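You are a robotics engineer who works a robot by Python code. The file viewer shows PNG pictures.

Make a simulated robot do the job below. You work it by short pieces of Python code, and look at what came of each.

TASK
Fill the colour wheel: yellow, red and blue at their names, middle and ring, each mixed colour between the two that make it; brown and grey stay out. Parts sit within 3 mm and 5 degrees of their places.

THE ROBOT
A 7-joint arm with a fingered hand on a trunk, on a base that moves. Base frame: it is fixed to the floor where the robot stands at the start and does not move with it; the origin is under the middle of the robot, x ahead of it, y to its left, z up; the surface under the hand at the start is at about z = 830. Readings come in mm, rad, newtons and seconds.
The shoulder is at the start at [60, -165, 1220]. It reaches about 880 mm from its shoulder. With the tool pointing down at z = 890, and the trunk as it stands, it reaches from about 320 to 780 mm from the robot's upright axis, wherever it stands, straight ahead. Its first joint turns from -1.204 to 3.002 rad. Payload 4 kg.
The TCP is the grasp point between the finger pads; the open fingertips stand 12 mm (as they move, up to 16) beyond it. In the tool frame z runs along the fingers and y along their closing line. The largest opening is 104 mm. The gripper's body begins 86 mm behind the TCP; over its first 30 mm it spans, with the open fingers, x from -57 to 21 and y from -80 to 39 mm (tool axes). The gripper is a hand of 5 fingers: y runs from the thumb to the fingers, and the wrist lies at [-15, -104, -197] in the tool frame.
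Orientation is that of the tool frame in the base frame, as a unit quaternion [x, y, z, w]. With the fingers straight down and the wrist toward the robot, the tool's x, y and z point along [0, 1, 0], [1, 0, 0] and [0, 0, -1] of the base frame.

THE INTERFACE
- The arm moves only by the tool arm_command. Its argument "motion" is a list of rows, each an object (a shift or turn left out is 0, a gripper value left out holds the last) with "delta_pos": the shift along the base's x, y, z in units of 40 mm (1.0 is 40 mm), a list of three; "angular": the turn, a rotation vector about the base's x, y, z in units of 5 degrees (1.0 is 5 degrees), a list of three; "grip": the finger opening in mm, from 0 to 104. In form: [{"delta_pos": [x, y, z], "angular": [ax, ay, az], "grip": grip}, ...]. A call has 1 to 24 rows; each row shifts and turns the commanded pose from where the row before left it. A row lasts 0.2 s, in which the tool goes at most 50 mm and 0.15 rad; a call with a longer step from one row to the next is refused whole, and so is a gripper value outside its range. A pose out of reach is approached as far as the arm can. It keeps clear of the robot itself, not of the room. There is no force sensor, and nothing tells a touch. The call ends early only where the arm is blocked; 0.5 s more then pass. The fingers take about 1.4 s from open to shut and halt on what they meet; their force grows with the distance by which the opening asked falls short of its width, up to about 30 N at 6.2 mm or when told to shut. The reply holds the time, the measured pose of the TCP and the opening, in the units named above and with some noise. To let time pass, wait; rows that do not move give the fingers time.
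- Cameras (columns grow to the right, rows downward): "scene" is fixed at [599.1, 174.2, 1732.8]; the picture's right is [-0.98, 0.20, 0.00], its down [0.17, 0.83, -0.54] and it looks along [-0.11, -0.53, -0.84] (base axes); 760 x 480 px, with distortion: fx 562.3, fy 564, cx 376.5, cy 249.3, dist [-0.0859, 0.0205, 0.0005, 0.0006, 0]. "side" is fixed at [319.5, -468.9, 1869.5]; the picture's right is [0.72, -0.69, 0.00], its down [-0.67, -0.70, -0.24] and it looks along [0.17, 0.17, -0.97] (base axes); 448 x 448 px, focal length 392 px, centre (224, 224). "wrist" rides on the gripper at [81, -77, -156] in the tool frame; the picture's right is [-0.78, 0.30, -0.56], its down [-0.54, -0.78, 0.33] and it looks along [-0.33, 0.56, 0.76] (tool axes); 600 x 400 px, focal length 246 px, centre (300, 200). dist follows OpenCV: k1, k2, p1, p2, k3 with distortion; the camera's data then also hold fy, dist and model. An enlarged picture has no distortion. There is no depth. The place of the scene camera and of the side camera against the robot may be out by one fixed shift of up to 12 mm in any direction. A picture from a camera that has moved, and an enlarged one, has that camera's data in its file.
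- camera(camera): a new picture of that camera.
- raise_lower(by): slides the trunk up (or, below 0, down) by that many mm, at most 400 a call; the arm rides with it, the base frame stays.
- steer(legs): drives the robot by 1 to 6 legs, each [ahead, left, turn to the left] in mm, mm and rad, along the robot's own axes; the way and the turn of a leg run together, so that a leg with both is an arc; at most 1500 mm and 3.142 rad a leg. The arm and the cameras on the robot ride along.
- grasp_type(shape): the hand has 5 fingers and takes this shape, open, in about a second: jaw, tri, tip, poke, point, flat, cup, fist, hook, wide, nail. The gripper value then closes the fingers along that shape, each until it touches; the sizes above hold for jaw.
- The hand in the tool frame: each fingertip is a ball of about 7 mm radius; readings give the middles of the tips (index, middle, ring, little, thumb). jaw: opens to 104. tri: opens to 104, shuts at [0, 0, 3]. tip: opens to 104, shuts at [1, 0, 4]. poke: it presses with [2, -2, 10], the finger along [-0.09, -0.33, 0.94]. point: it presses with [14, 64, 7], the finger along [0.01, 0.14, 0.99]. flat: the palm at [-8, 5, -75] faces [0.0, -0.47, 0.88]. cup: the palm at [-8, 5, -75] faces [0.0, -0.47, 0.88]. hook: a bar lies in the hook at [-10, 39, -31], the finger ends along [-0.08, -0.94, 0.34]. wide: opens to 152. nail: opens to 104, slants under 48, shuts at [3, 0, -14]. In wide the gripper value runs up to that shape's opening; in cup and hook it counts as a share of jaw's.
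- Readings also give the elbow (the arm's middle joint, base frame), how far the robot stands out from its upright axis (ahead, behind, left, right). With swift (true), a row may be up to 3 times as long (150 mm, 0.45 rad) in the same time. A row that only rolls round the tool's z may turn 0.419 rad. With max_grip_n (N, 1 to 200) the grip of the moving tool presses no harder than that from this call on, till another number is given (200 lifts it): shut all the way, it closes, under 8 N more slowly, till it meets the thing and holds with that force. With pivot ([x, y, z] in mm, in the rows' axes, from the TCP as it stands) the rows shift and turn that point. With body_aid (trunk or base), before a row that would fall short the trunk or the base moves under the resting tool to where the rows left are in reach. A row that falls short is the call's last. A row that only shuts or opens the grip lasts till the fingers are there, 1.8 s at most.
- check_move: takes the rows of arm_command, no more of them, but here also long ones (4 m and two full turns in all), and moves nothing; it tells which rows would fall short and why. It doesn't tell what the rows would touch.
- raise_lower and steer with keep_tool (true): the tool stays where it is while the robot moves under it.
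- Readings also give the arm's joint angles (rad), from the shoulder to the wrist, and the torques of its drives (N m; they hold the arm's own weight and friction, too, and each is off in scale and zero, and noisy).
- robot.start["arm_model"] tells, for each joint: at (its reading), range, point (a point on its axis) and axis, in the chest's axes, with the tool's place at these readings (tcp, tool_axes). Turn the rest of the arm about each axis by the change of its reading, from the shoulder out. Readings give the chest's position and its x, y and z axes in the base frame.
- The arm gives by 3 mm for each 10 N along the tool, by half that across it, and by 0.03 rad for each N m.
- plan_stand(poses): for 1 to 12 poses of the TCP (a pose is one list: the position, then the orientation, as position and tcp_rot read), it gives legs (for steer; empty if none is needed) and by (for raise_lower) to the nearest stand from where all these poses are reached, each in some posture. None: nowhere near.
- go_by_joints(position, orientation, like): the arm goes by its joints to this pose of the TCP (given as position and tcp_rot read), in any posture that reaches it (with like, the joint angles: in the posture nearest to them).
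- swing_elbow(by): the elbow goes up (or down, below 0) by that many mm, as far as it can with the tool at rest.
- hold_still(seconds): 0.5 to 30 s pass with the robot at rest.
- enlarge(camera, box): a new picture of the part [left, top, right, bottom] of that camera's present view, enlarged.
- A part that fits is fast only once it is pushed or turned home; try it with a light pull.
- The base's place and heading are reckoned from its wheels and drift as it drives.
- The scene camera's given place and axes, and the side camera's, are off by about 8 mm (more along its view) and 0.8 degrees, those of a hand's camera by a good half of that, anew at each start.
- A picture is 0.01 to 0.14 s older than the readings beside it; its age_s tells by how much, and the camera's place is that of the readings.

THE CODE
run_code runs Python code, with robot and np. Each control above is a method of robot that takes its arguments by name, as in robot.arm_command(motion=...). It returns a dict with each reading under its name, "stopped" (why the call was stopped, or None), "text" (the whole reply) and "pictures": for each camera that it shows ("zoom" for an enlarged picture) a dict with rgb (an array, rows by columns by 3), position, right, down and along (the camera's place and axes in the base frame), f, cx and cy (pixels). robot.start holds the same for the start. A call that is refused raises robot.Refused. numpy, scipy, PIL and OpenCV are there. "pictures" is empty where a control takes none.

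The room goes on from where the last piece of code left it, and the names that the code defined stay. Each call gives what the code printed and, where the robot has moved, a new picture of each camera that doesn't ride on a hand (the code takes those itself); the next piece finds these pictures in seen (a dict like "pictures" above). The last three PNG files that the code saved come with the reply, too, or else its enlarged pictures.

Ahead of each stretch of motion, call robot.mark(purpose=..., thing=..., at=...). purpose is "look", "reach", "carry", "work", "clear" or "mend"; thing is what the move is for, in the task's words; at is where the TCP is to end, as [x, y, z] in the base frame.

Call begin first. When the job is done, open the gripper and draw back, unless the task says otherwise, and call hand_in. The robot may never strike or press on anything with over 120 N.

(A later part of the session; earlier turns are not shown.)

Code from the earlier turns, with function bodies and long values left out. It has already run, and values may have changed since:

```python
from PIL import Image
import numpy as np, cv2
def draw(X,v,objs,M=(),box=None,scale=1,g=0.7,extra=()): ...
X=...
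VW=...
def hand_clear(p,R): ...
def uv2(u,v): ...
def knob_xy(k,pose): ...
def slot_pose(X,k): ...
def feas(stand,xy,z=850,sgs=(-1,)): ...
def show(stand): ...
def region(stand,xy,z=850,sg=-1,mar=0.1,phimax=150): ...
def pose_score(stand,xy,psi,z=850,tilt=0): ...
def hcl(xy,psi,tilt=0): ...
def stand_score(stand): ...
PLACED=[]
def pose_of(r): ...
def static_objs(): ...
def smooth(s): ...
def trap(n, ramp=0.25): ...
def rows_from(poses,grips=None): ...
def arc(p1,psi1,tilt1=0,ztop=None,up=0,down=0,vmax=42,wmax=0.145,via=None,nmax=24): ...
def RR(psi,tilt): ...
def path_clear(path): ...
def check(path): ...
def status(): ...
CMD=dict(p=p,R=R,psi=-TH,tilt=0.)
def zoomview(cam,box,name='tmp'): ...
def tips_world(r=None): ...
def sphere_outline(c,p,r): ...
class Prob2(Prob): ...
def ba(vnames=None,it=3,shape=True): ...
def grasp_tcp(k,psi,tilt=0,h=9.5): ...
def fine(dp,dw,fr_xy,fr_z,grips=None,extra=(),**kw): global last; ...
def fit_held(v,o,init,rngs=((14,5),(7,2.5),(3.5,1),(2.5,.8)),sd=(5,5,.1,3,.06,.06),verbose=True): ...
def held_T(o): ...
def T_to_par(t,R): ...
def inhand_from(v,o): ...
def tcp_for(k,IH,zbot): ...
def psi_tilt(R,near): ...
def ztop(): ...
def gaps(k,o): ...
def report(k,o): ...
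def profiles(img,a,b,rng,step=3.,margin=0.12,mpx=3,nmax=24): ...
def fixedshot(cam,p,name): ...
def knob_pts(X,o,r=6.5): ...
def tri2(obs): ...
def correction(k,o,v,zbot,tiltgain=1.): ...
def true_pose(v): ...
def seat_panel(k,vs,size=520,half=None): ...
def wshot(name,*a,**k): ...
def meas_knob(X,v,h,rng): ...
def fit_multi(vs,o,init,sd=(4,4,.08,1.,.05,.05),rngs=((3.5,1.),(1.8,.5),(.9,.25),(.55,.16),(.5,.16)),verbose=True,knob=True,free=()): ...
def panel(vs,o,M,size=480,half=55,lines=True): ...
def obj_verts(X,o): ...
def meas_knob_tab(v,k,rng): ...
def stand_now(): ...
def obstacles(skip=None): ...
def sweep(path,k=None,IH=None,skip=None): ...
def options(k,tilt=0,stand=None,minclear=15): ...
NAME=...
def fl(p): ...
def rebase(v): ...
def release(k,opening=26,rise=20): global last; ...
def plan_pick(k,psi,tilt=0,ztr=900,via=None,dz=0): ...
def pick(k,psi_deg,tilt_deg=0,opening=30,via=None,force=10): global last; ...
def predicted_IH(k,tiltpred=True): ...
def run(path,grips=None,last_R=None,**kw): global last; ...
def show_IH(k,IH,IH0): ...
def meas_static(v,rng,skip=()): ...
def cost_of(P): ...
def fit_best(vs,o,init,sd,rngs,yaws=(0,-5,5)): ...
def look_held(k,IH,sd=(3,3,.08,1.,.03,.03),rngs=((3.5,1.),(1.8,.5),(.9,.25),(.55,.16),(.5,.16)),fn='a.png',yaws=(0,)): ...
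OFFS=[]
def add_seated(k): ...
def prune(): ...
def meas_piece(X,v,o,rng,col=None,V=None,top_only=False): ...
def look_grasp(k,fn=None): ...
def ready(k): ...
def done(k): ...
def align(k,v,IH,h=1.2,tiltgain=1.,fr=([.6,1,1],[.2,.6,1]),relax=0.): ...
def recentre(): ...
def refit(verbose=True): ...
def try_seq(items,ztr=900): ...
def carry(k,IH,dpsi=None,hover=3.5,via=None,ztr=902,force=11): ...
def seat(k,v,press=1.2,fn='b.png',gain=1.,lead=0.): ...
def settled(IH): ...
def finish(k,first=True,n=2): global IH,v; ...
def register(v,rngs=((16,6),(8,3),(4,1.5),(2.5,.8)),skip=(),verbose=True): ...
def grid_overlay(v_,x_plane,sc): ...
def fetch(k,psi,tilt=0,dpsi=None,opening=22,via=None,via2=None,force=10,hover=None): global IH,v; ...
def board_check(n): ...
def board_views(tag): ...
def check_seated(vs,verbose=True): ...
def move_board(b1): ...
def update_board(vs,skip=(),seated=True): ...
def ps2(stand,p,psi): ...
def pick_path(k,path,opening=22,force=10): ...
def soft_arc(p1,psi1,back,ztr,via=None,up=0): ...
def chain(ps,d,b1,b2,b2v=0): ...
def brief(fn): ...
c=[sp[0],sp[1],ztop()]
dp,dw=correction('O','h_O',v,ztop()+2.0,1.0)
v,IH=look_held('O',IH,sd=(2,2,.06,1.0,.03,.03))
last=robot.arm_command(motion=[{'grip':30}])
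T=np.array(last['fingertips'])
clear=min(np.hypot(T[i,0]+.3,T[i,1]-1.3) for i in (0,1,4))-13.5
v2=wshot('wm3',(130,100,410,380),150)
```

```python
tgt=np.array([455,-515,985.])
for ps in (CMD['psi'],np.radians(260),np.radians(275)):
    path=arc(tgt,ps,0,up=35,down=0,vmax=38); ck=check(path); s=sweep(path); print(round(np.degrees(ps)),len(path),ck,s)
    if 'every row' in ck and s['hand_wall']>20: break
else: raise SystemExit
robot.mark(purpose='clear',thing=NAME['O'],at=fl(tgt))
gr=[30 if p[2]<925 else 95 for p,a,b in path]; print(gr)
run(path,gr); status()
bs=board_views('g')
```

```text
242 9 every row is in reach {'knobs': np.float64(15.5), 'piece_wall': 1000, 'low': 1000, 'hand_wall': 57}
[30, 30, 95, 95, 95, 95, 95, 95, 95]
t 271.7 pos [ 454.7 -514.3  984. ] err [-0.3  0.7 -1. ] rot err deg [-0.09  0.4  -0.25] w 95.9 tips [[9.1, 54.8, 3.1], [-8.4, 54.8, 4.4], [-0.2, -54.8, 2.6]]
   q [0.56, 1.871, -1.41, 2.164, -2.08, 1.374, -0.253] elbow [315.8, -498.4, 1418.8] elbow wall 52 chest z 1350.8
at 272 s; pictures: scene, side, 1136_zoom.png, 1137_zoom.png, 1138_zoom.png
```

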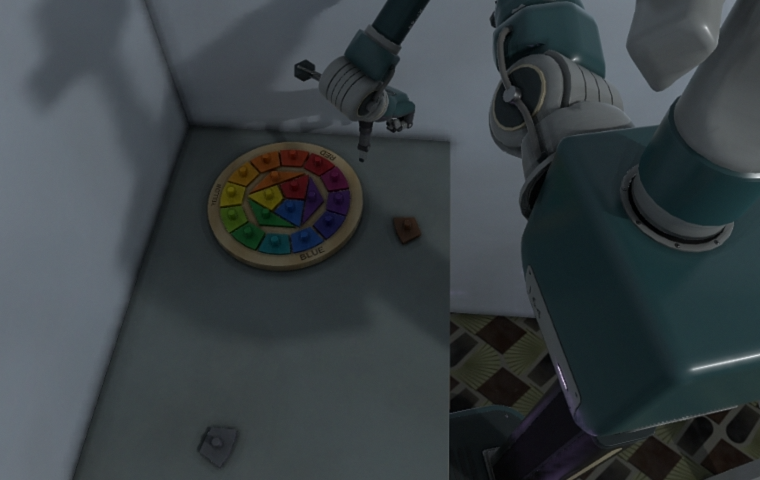

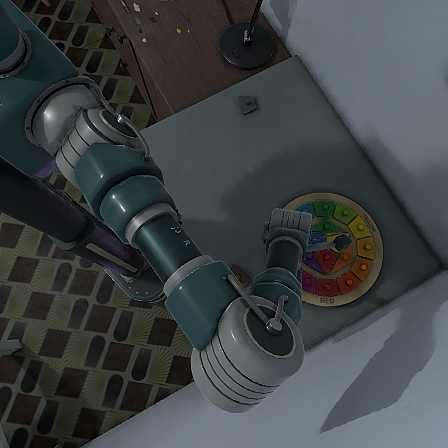

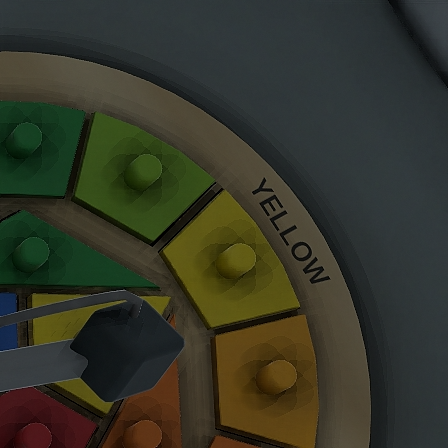

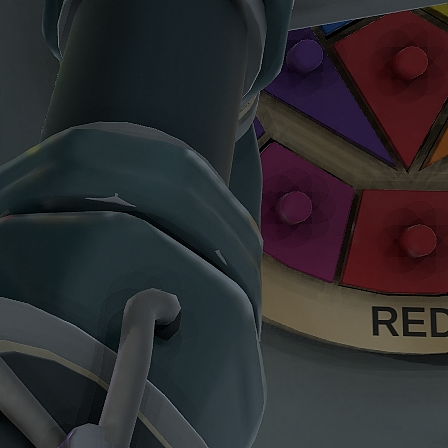

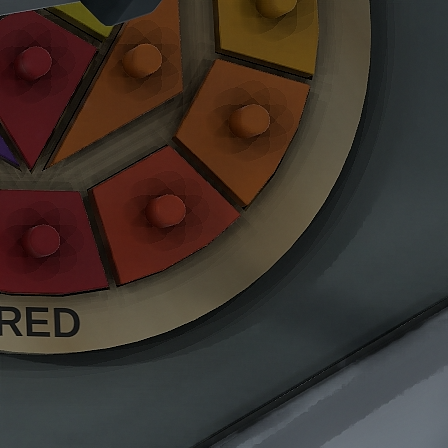

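```python
out=check_seated(bs)
def lift(a,g=.6): return (255*(a/255.)**g).astype(np.uint8)
z=robot.enlarge(camera='scene',box=[190,135,390,275])['pictures']['zoom']['rgb']
im=bs[0]['rgb'] if 'rgb' in bs[0] else None
print(bs[0].keys())
Image.fromarray(draw(X,bs[0],[],g=.6,scale=1.3)).save('a.png')
w=robot.enlarge(camera='wrist',box=[0,0,600,400])['pictures']['zoom']['rgb']
Image.fromarray(lift(w,.7)).save('b.png')
s0=robot.start['pictures']['scene']['rgb']; s1=robot.camera(camera='scene')['pictures']['scene']['rgb']
crop=lambda s,b: cv2.resize(s[b[1]:b[3],b[0]:b[2]],None,fx=6,fy=6,interpolation=cv2.INTER_CUBIC)
Image.fromarray(lift(np.hstack([crop(s,b) for b in ([376,200,436,260],[188,415,248,475]) for s in (s0,s1)]))).save('c.png')
```

```text
BG  xy [0.33 0.42] yaw -0.12 z -0.10 +-0.27 tilt [ 0.3 -0.1] {'Sg': (88, 0.16), 'Dg': (68, 0.15)}
RV  xy [-0.23 -0.45] yaw 0.02 z 1.23 +-0.23 tilt [0.9 0.5] {'Sg': (89, 0.2), 'Dg': (67, 0.28)}
Y   xy [-0.28 -0.11] yaw -0.42 z 0.20 +-0.59 tilt [-0.4  0.1] {'Sg': (55, 0.1), 'Dg': (46, 0.14)}
Yk  xy [ 1.22 -0.35] yaw 0.02 z -0.09 +-0.26 tilt [-1.2 -0.3] {'Sg': (91, 0.12), 'Dg': (31, 0.26)}
BV  xy [-1.41 -0.03] yaw -0.09 z 0.32 +-1.13 tilt [-0.3  0.3] {'Sg': (85, 0.12)}
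B   xy [0.37 0.29] yaw -0.21 z -0.47 +-1.12 tilt [0.3 0.7] {'Sg': (125, 0.17)}
Vt  xy [-0.45 -0.26] yaw 0.62 z 0.38 +-0.92 tilt [0.5 0. ] {'Sg': (120, 0.17), 'Dg': (33, 0.32)}
YG  xy [0.23 0.59] yaw -0.56 z 0.12 +-0.19 tilt [-0.1 -0.1] {'Sg': (98, 0.11), 'Dg': (75, 0.17)}
R   xy [0.04 0.39] yaw 0.07 z -0.10 +-0.27 tilt [ 0.3 -0.4] {'Sg': (90, 0.16), 'Dg': (68, 0.27)}
Bk  xy [-0.54  1.33] yaw 0.10 z 0.34 +-0.36 tilt [-0.2 -0.6] {'Sg': (75, 0.18), 'Dg': (43, 0.34)}
Gt  xy [0.1  0.25] yaw 0.09 z 0.71 +-0.22 tilt [-0.1 -0. ] {'Sg': (53, 0.08), 'Dg': (88, 0.14)}
RO  xy [ 0.53 -0.27] yaw 0.15 z -0.34 +-0.32 tilt [-0.8  0.4] {'Sg': (85, 0.29), 'Dg': (81, 0.3)}
V   xy [ 0.03 -0.64] yaw -0.03 z -0.73 +-0.59 tilt [-0.  -0.5] {'Sg': (95, 0.15), 'Dg': (9, 0.09)}
Rk  xy [-0.64  0.92] yaw -0.09 z 0.47 +-0.56 tilt [-0.5 -0.3] {'Sg': (60, 0.23), 'Dg': (106, 0.23)}
Ot  xy [-0.19 -0.38] yaw 0.18 z 0.60 +-0.25 tilt [-0.3 -0.7] {'Sg': (113, 0.22), 'Dg': (97, 0.38)}
YO  xy [0.8  0.29] yaw 0.10 z -0.05 +-0.21 tilt [-0. -1.] {'Sg': (92, 0.24), 'Dg': (59, 0.13)}
G   xy [ 0.09 -0.38] yaw -1.09 z -0.19 +-0.17 tilt [-0.8 -0.5] {'Sg': (87, 0.32), 'Dg': (75, 0.3)}
O   xy [0.24 0.82] yaw 0.12 z -0.04 +-0.44 tilt [0.1 0.2] {'Sg': (49, 0.23), 'Dg': (79, 0.13)}
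dict_keys(['name', 'cam', 'R0', 'p0', 'f', 'cx', 'cy', 'rgb', 'tcp', 'epoch'])
at 272 s; pictures: a.png, b.png, c.png
```

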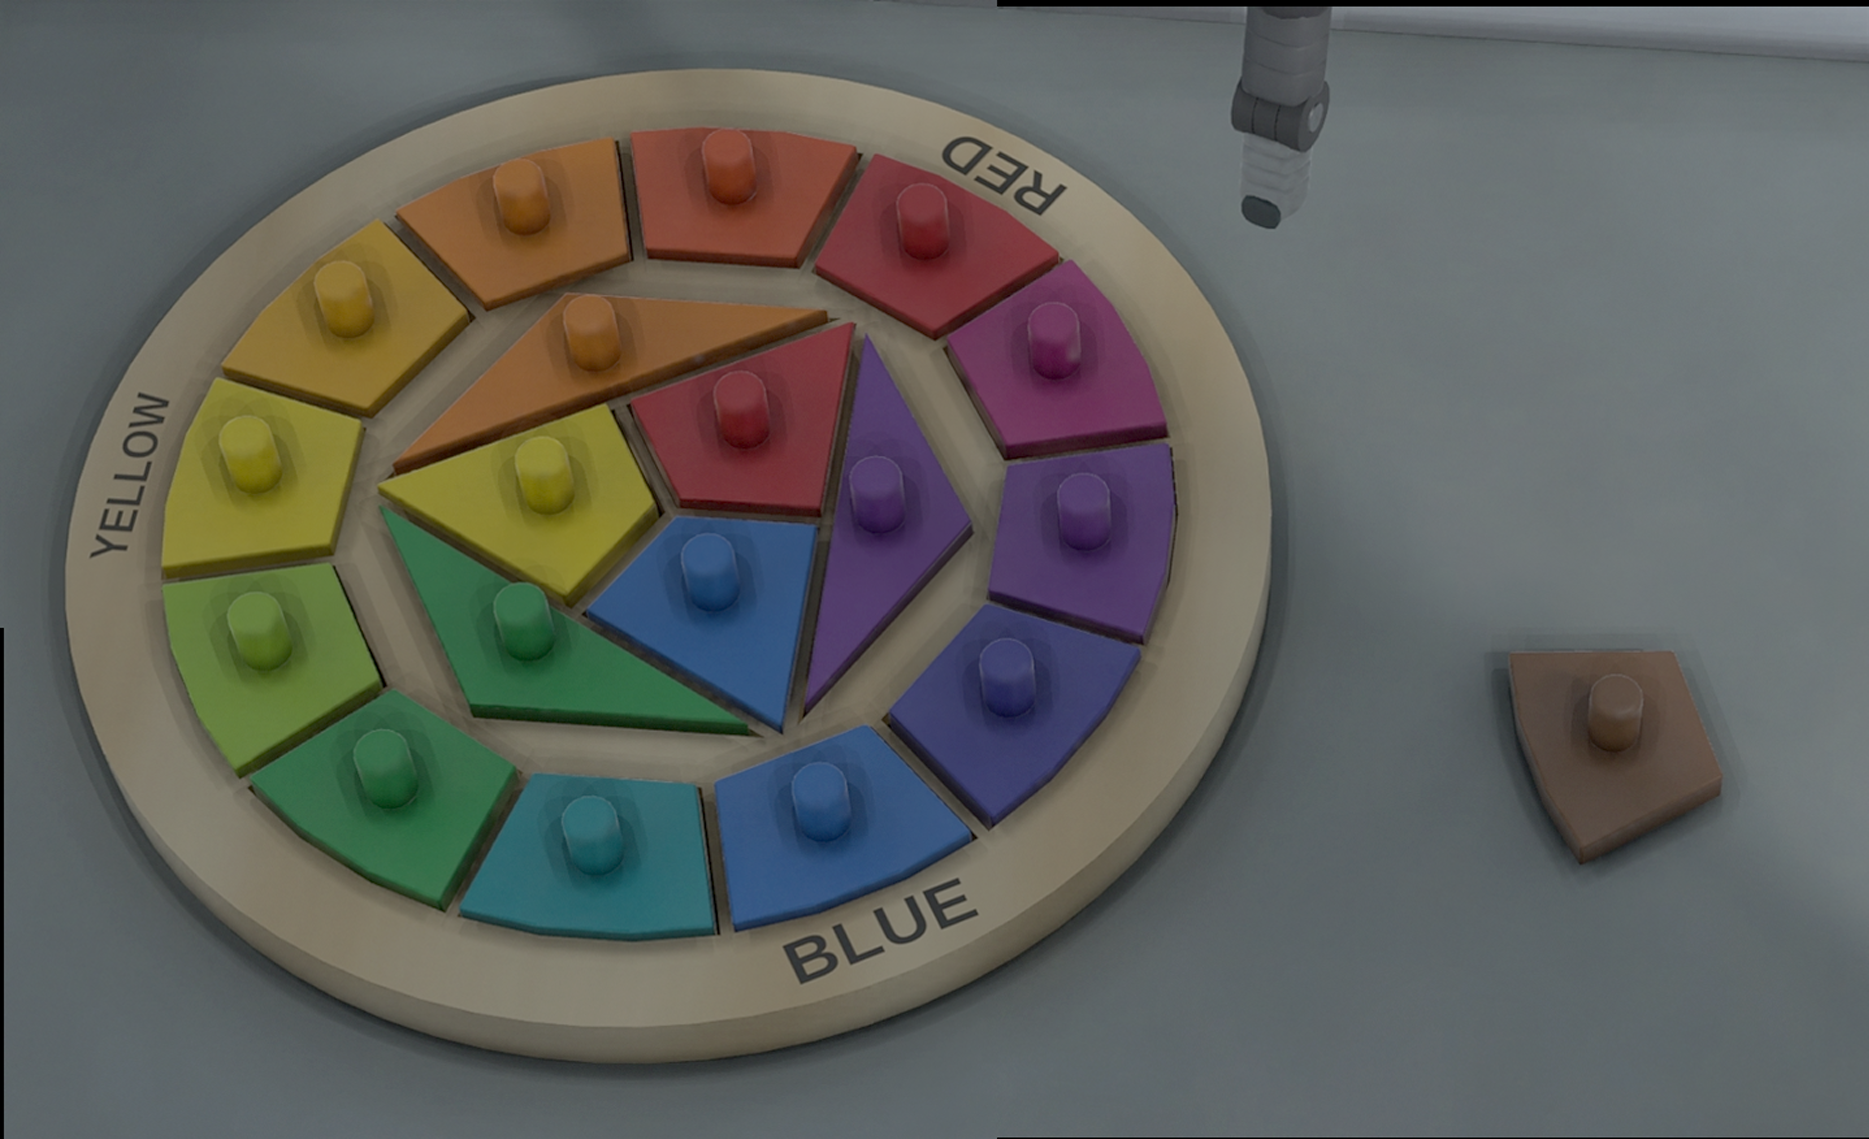

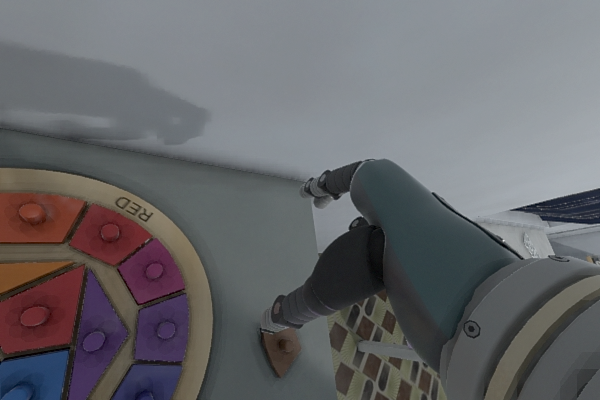

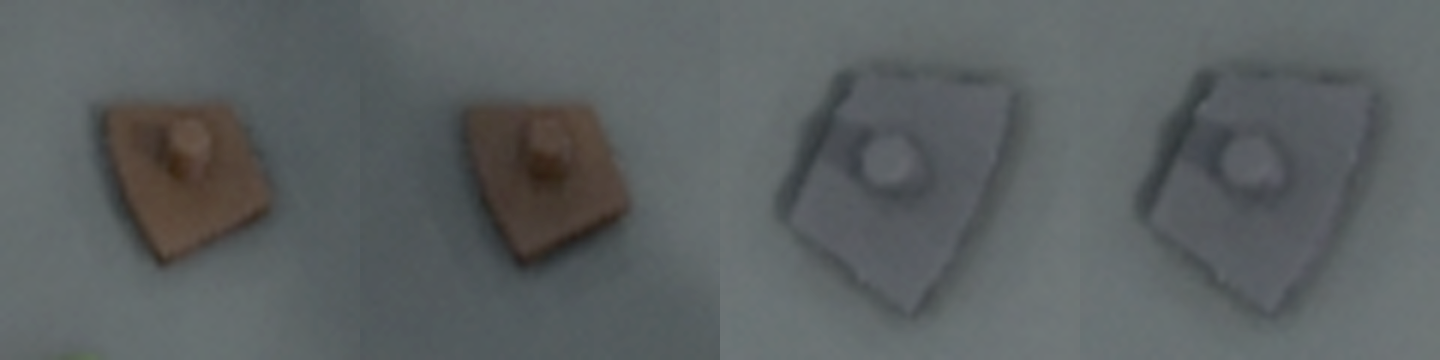

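```python
v3=wshot('wm4',(0,160,240,400),150); register(v3,rngs=((10,4),(6,2),(3,1),(2.5,.8)),skip=['RV'])
PL=list(PLACED); PLACED[:]=['RV','V','R','Vt','Rk']
check_seated([bs[0],v3]); print(); check_seated([VW['Sf'],VW['Df']]); PLACED[:]=PL
s_=slot_pose(X,'RV')
Image.fromarray(seat_panel('RV',[v3,bs[0],VW['Df']],560)).save('a.png')
```

```text
reg {'wm4': (728, 0.28)} [-2.46  1.08 -0.1 ] [0.09 0.02 0.02] sd [0.26 0.27 0.27]
RV  xy [-0.35 -1.19] yaw 0.10 z 0.23 +-0.40 tilt [0.7 0.1] {'Sg': (89, 0.11), 'wm4': (144, 0.35)}
V   xy [0.11 0.07] yaw -0.17 z 0.04 +-0.18 tilt [-0.4 -0.1] {'Sg': (95, 0.27), 'wm4': (158, 0.38)}
R   xy [-0.01 -0.14] yaw 0.32 z -0.64 +-0.24 tilt [ 0.5 -1. ] {'Sg': (90, 0.16), 'wm4': (159, 0.23)}
Vt  xy [-0.45 -0.53] yaw 0.59 z 0.08 +-0.27 tilt [0.3 0.3] {'Sg': (120, 0.25), 'wm4': (88, 0.24)}
Rk  xy [-0.52  0.76] yaw 0.10 z 0.28 +-0.58 tilt [-0.5 -0.4] {'Sg': (60, 0.13), 'wm4': (115, 0.22)}

RV  xy [-0.23 -0.44] yaw 0.02 z 1.23 +-0.23 tilt [0.9 0.4] {'Sf': (89, 0.19), 'Df': (67, 0.27)}
V   xy [0.1  0.04] yaw -0.19 z -0.10 +-0.44 tilt [-0.7 -0. ] {'Sf': (96, 0.25), 'Df': (101, 0.28)}
R   xy [0.05 0.4 ] yaw 0.14 z -0.12 +-0.27 tilt [ 0.4 -0.4] {'Sf': (90, 0.19), 'Df': (68, 0.29)}
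Vt  xy [-0.46 -0.27] yaw 0.64 z 0.40 +-0.88 tilt [0.4 0.1] {'Sf': (120, 0.15), 'Df': (55, 0.38)}
Rk  xy [-0.64  0.89] yaw -0.13 z 0.45 +-0.55 tilt [-0.4 -0.3] {'Sf': (60, 0.26), 'Df': (107, 0.23)}
at 272 s; pictures: a.png
```

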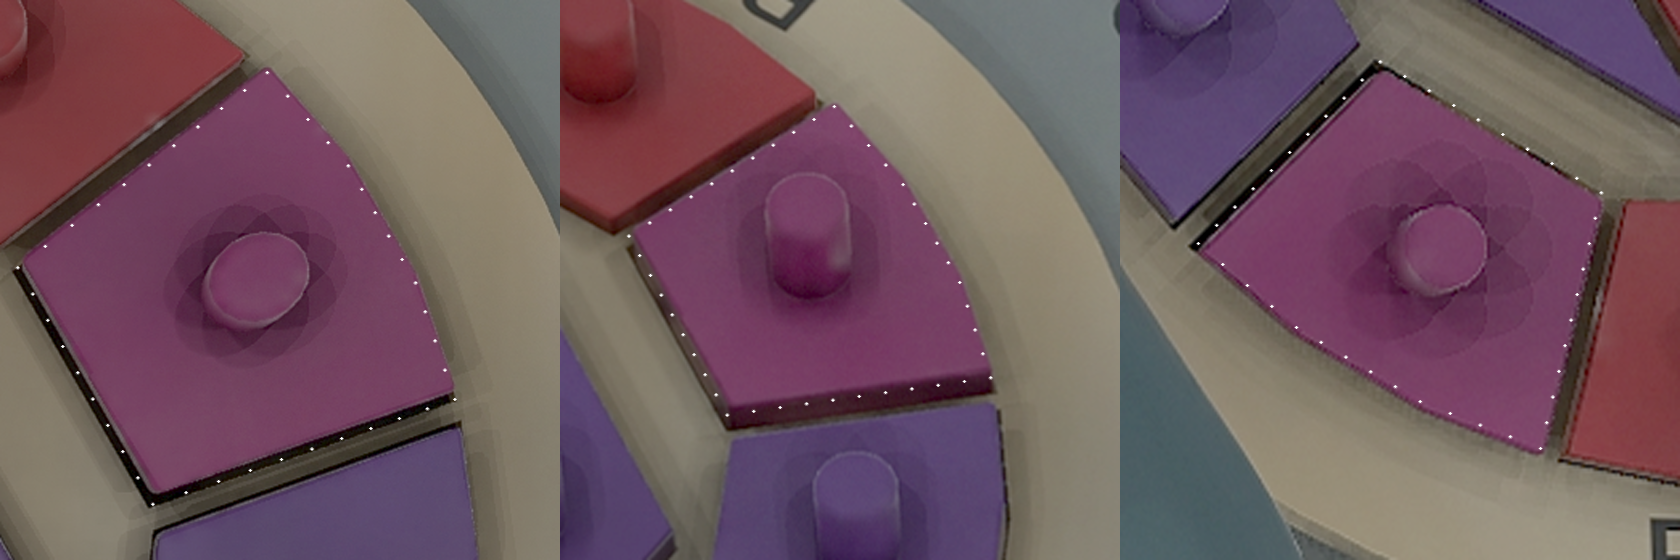

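Request:
hand_in()

```text
Handed in.
```

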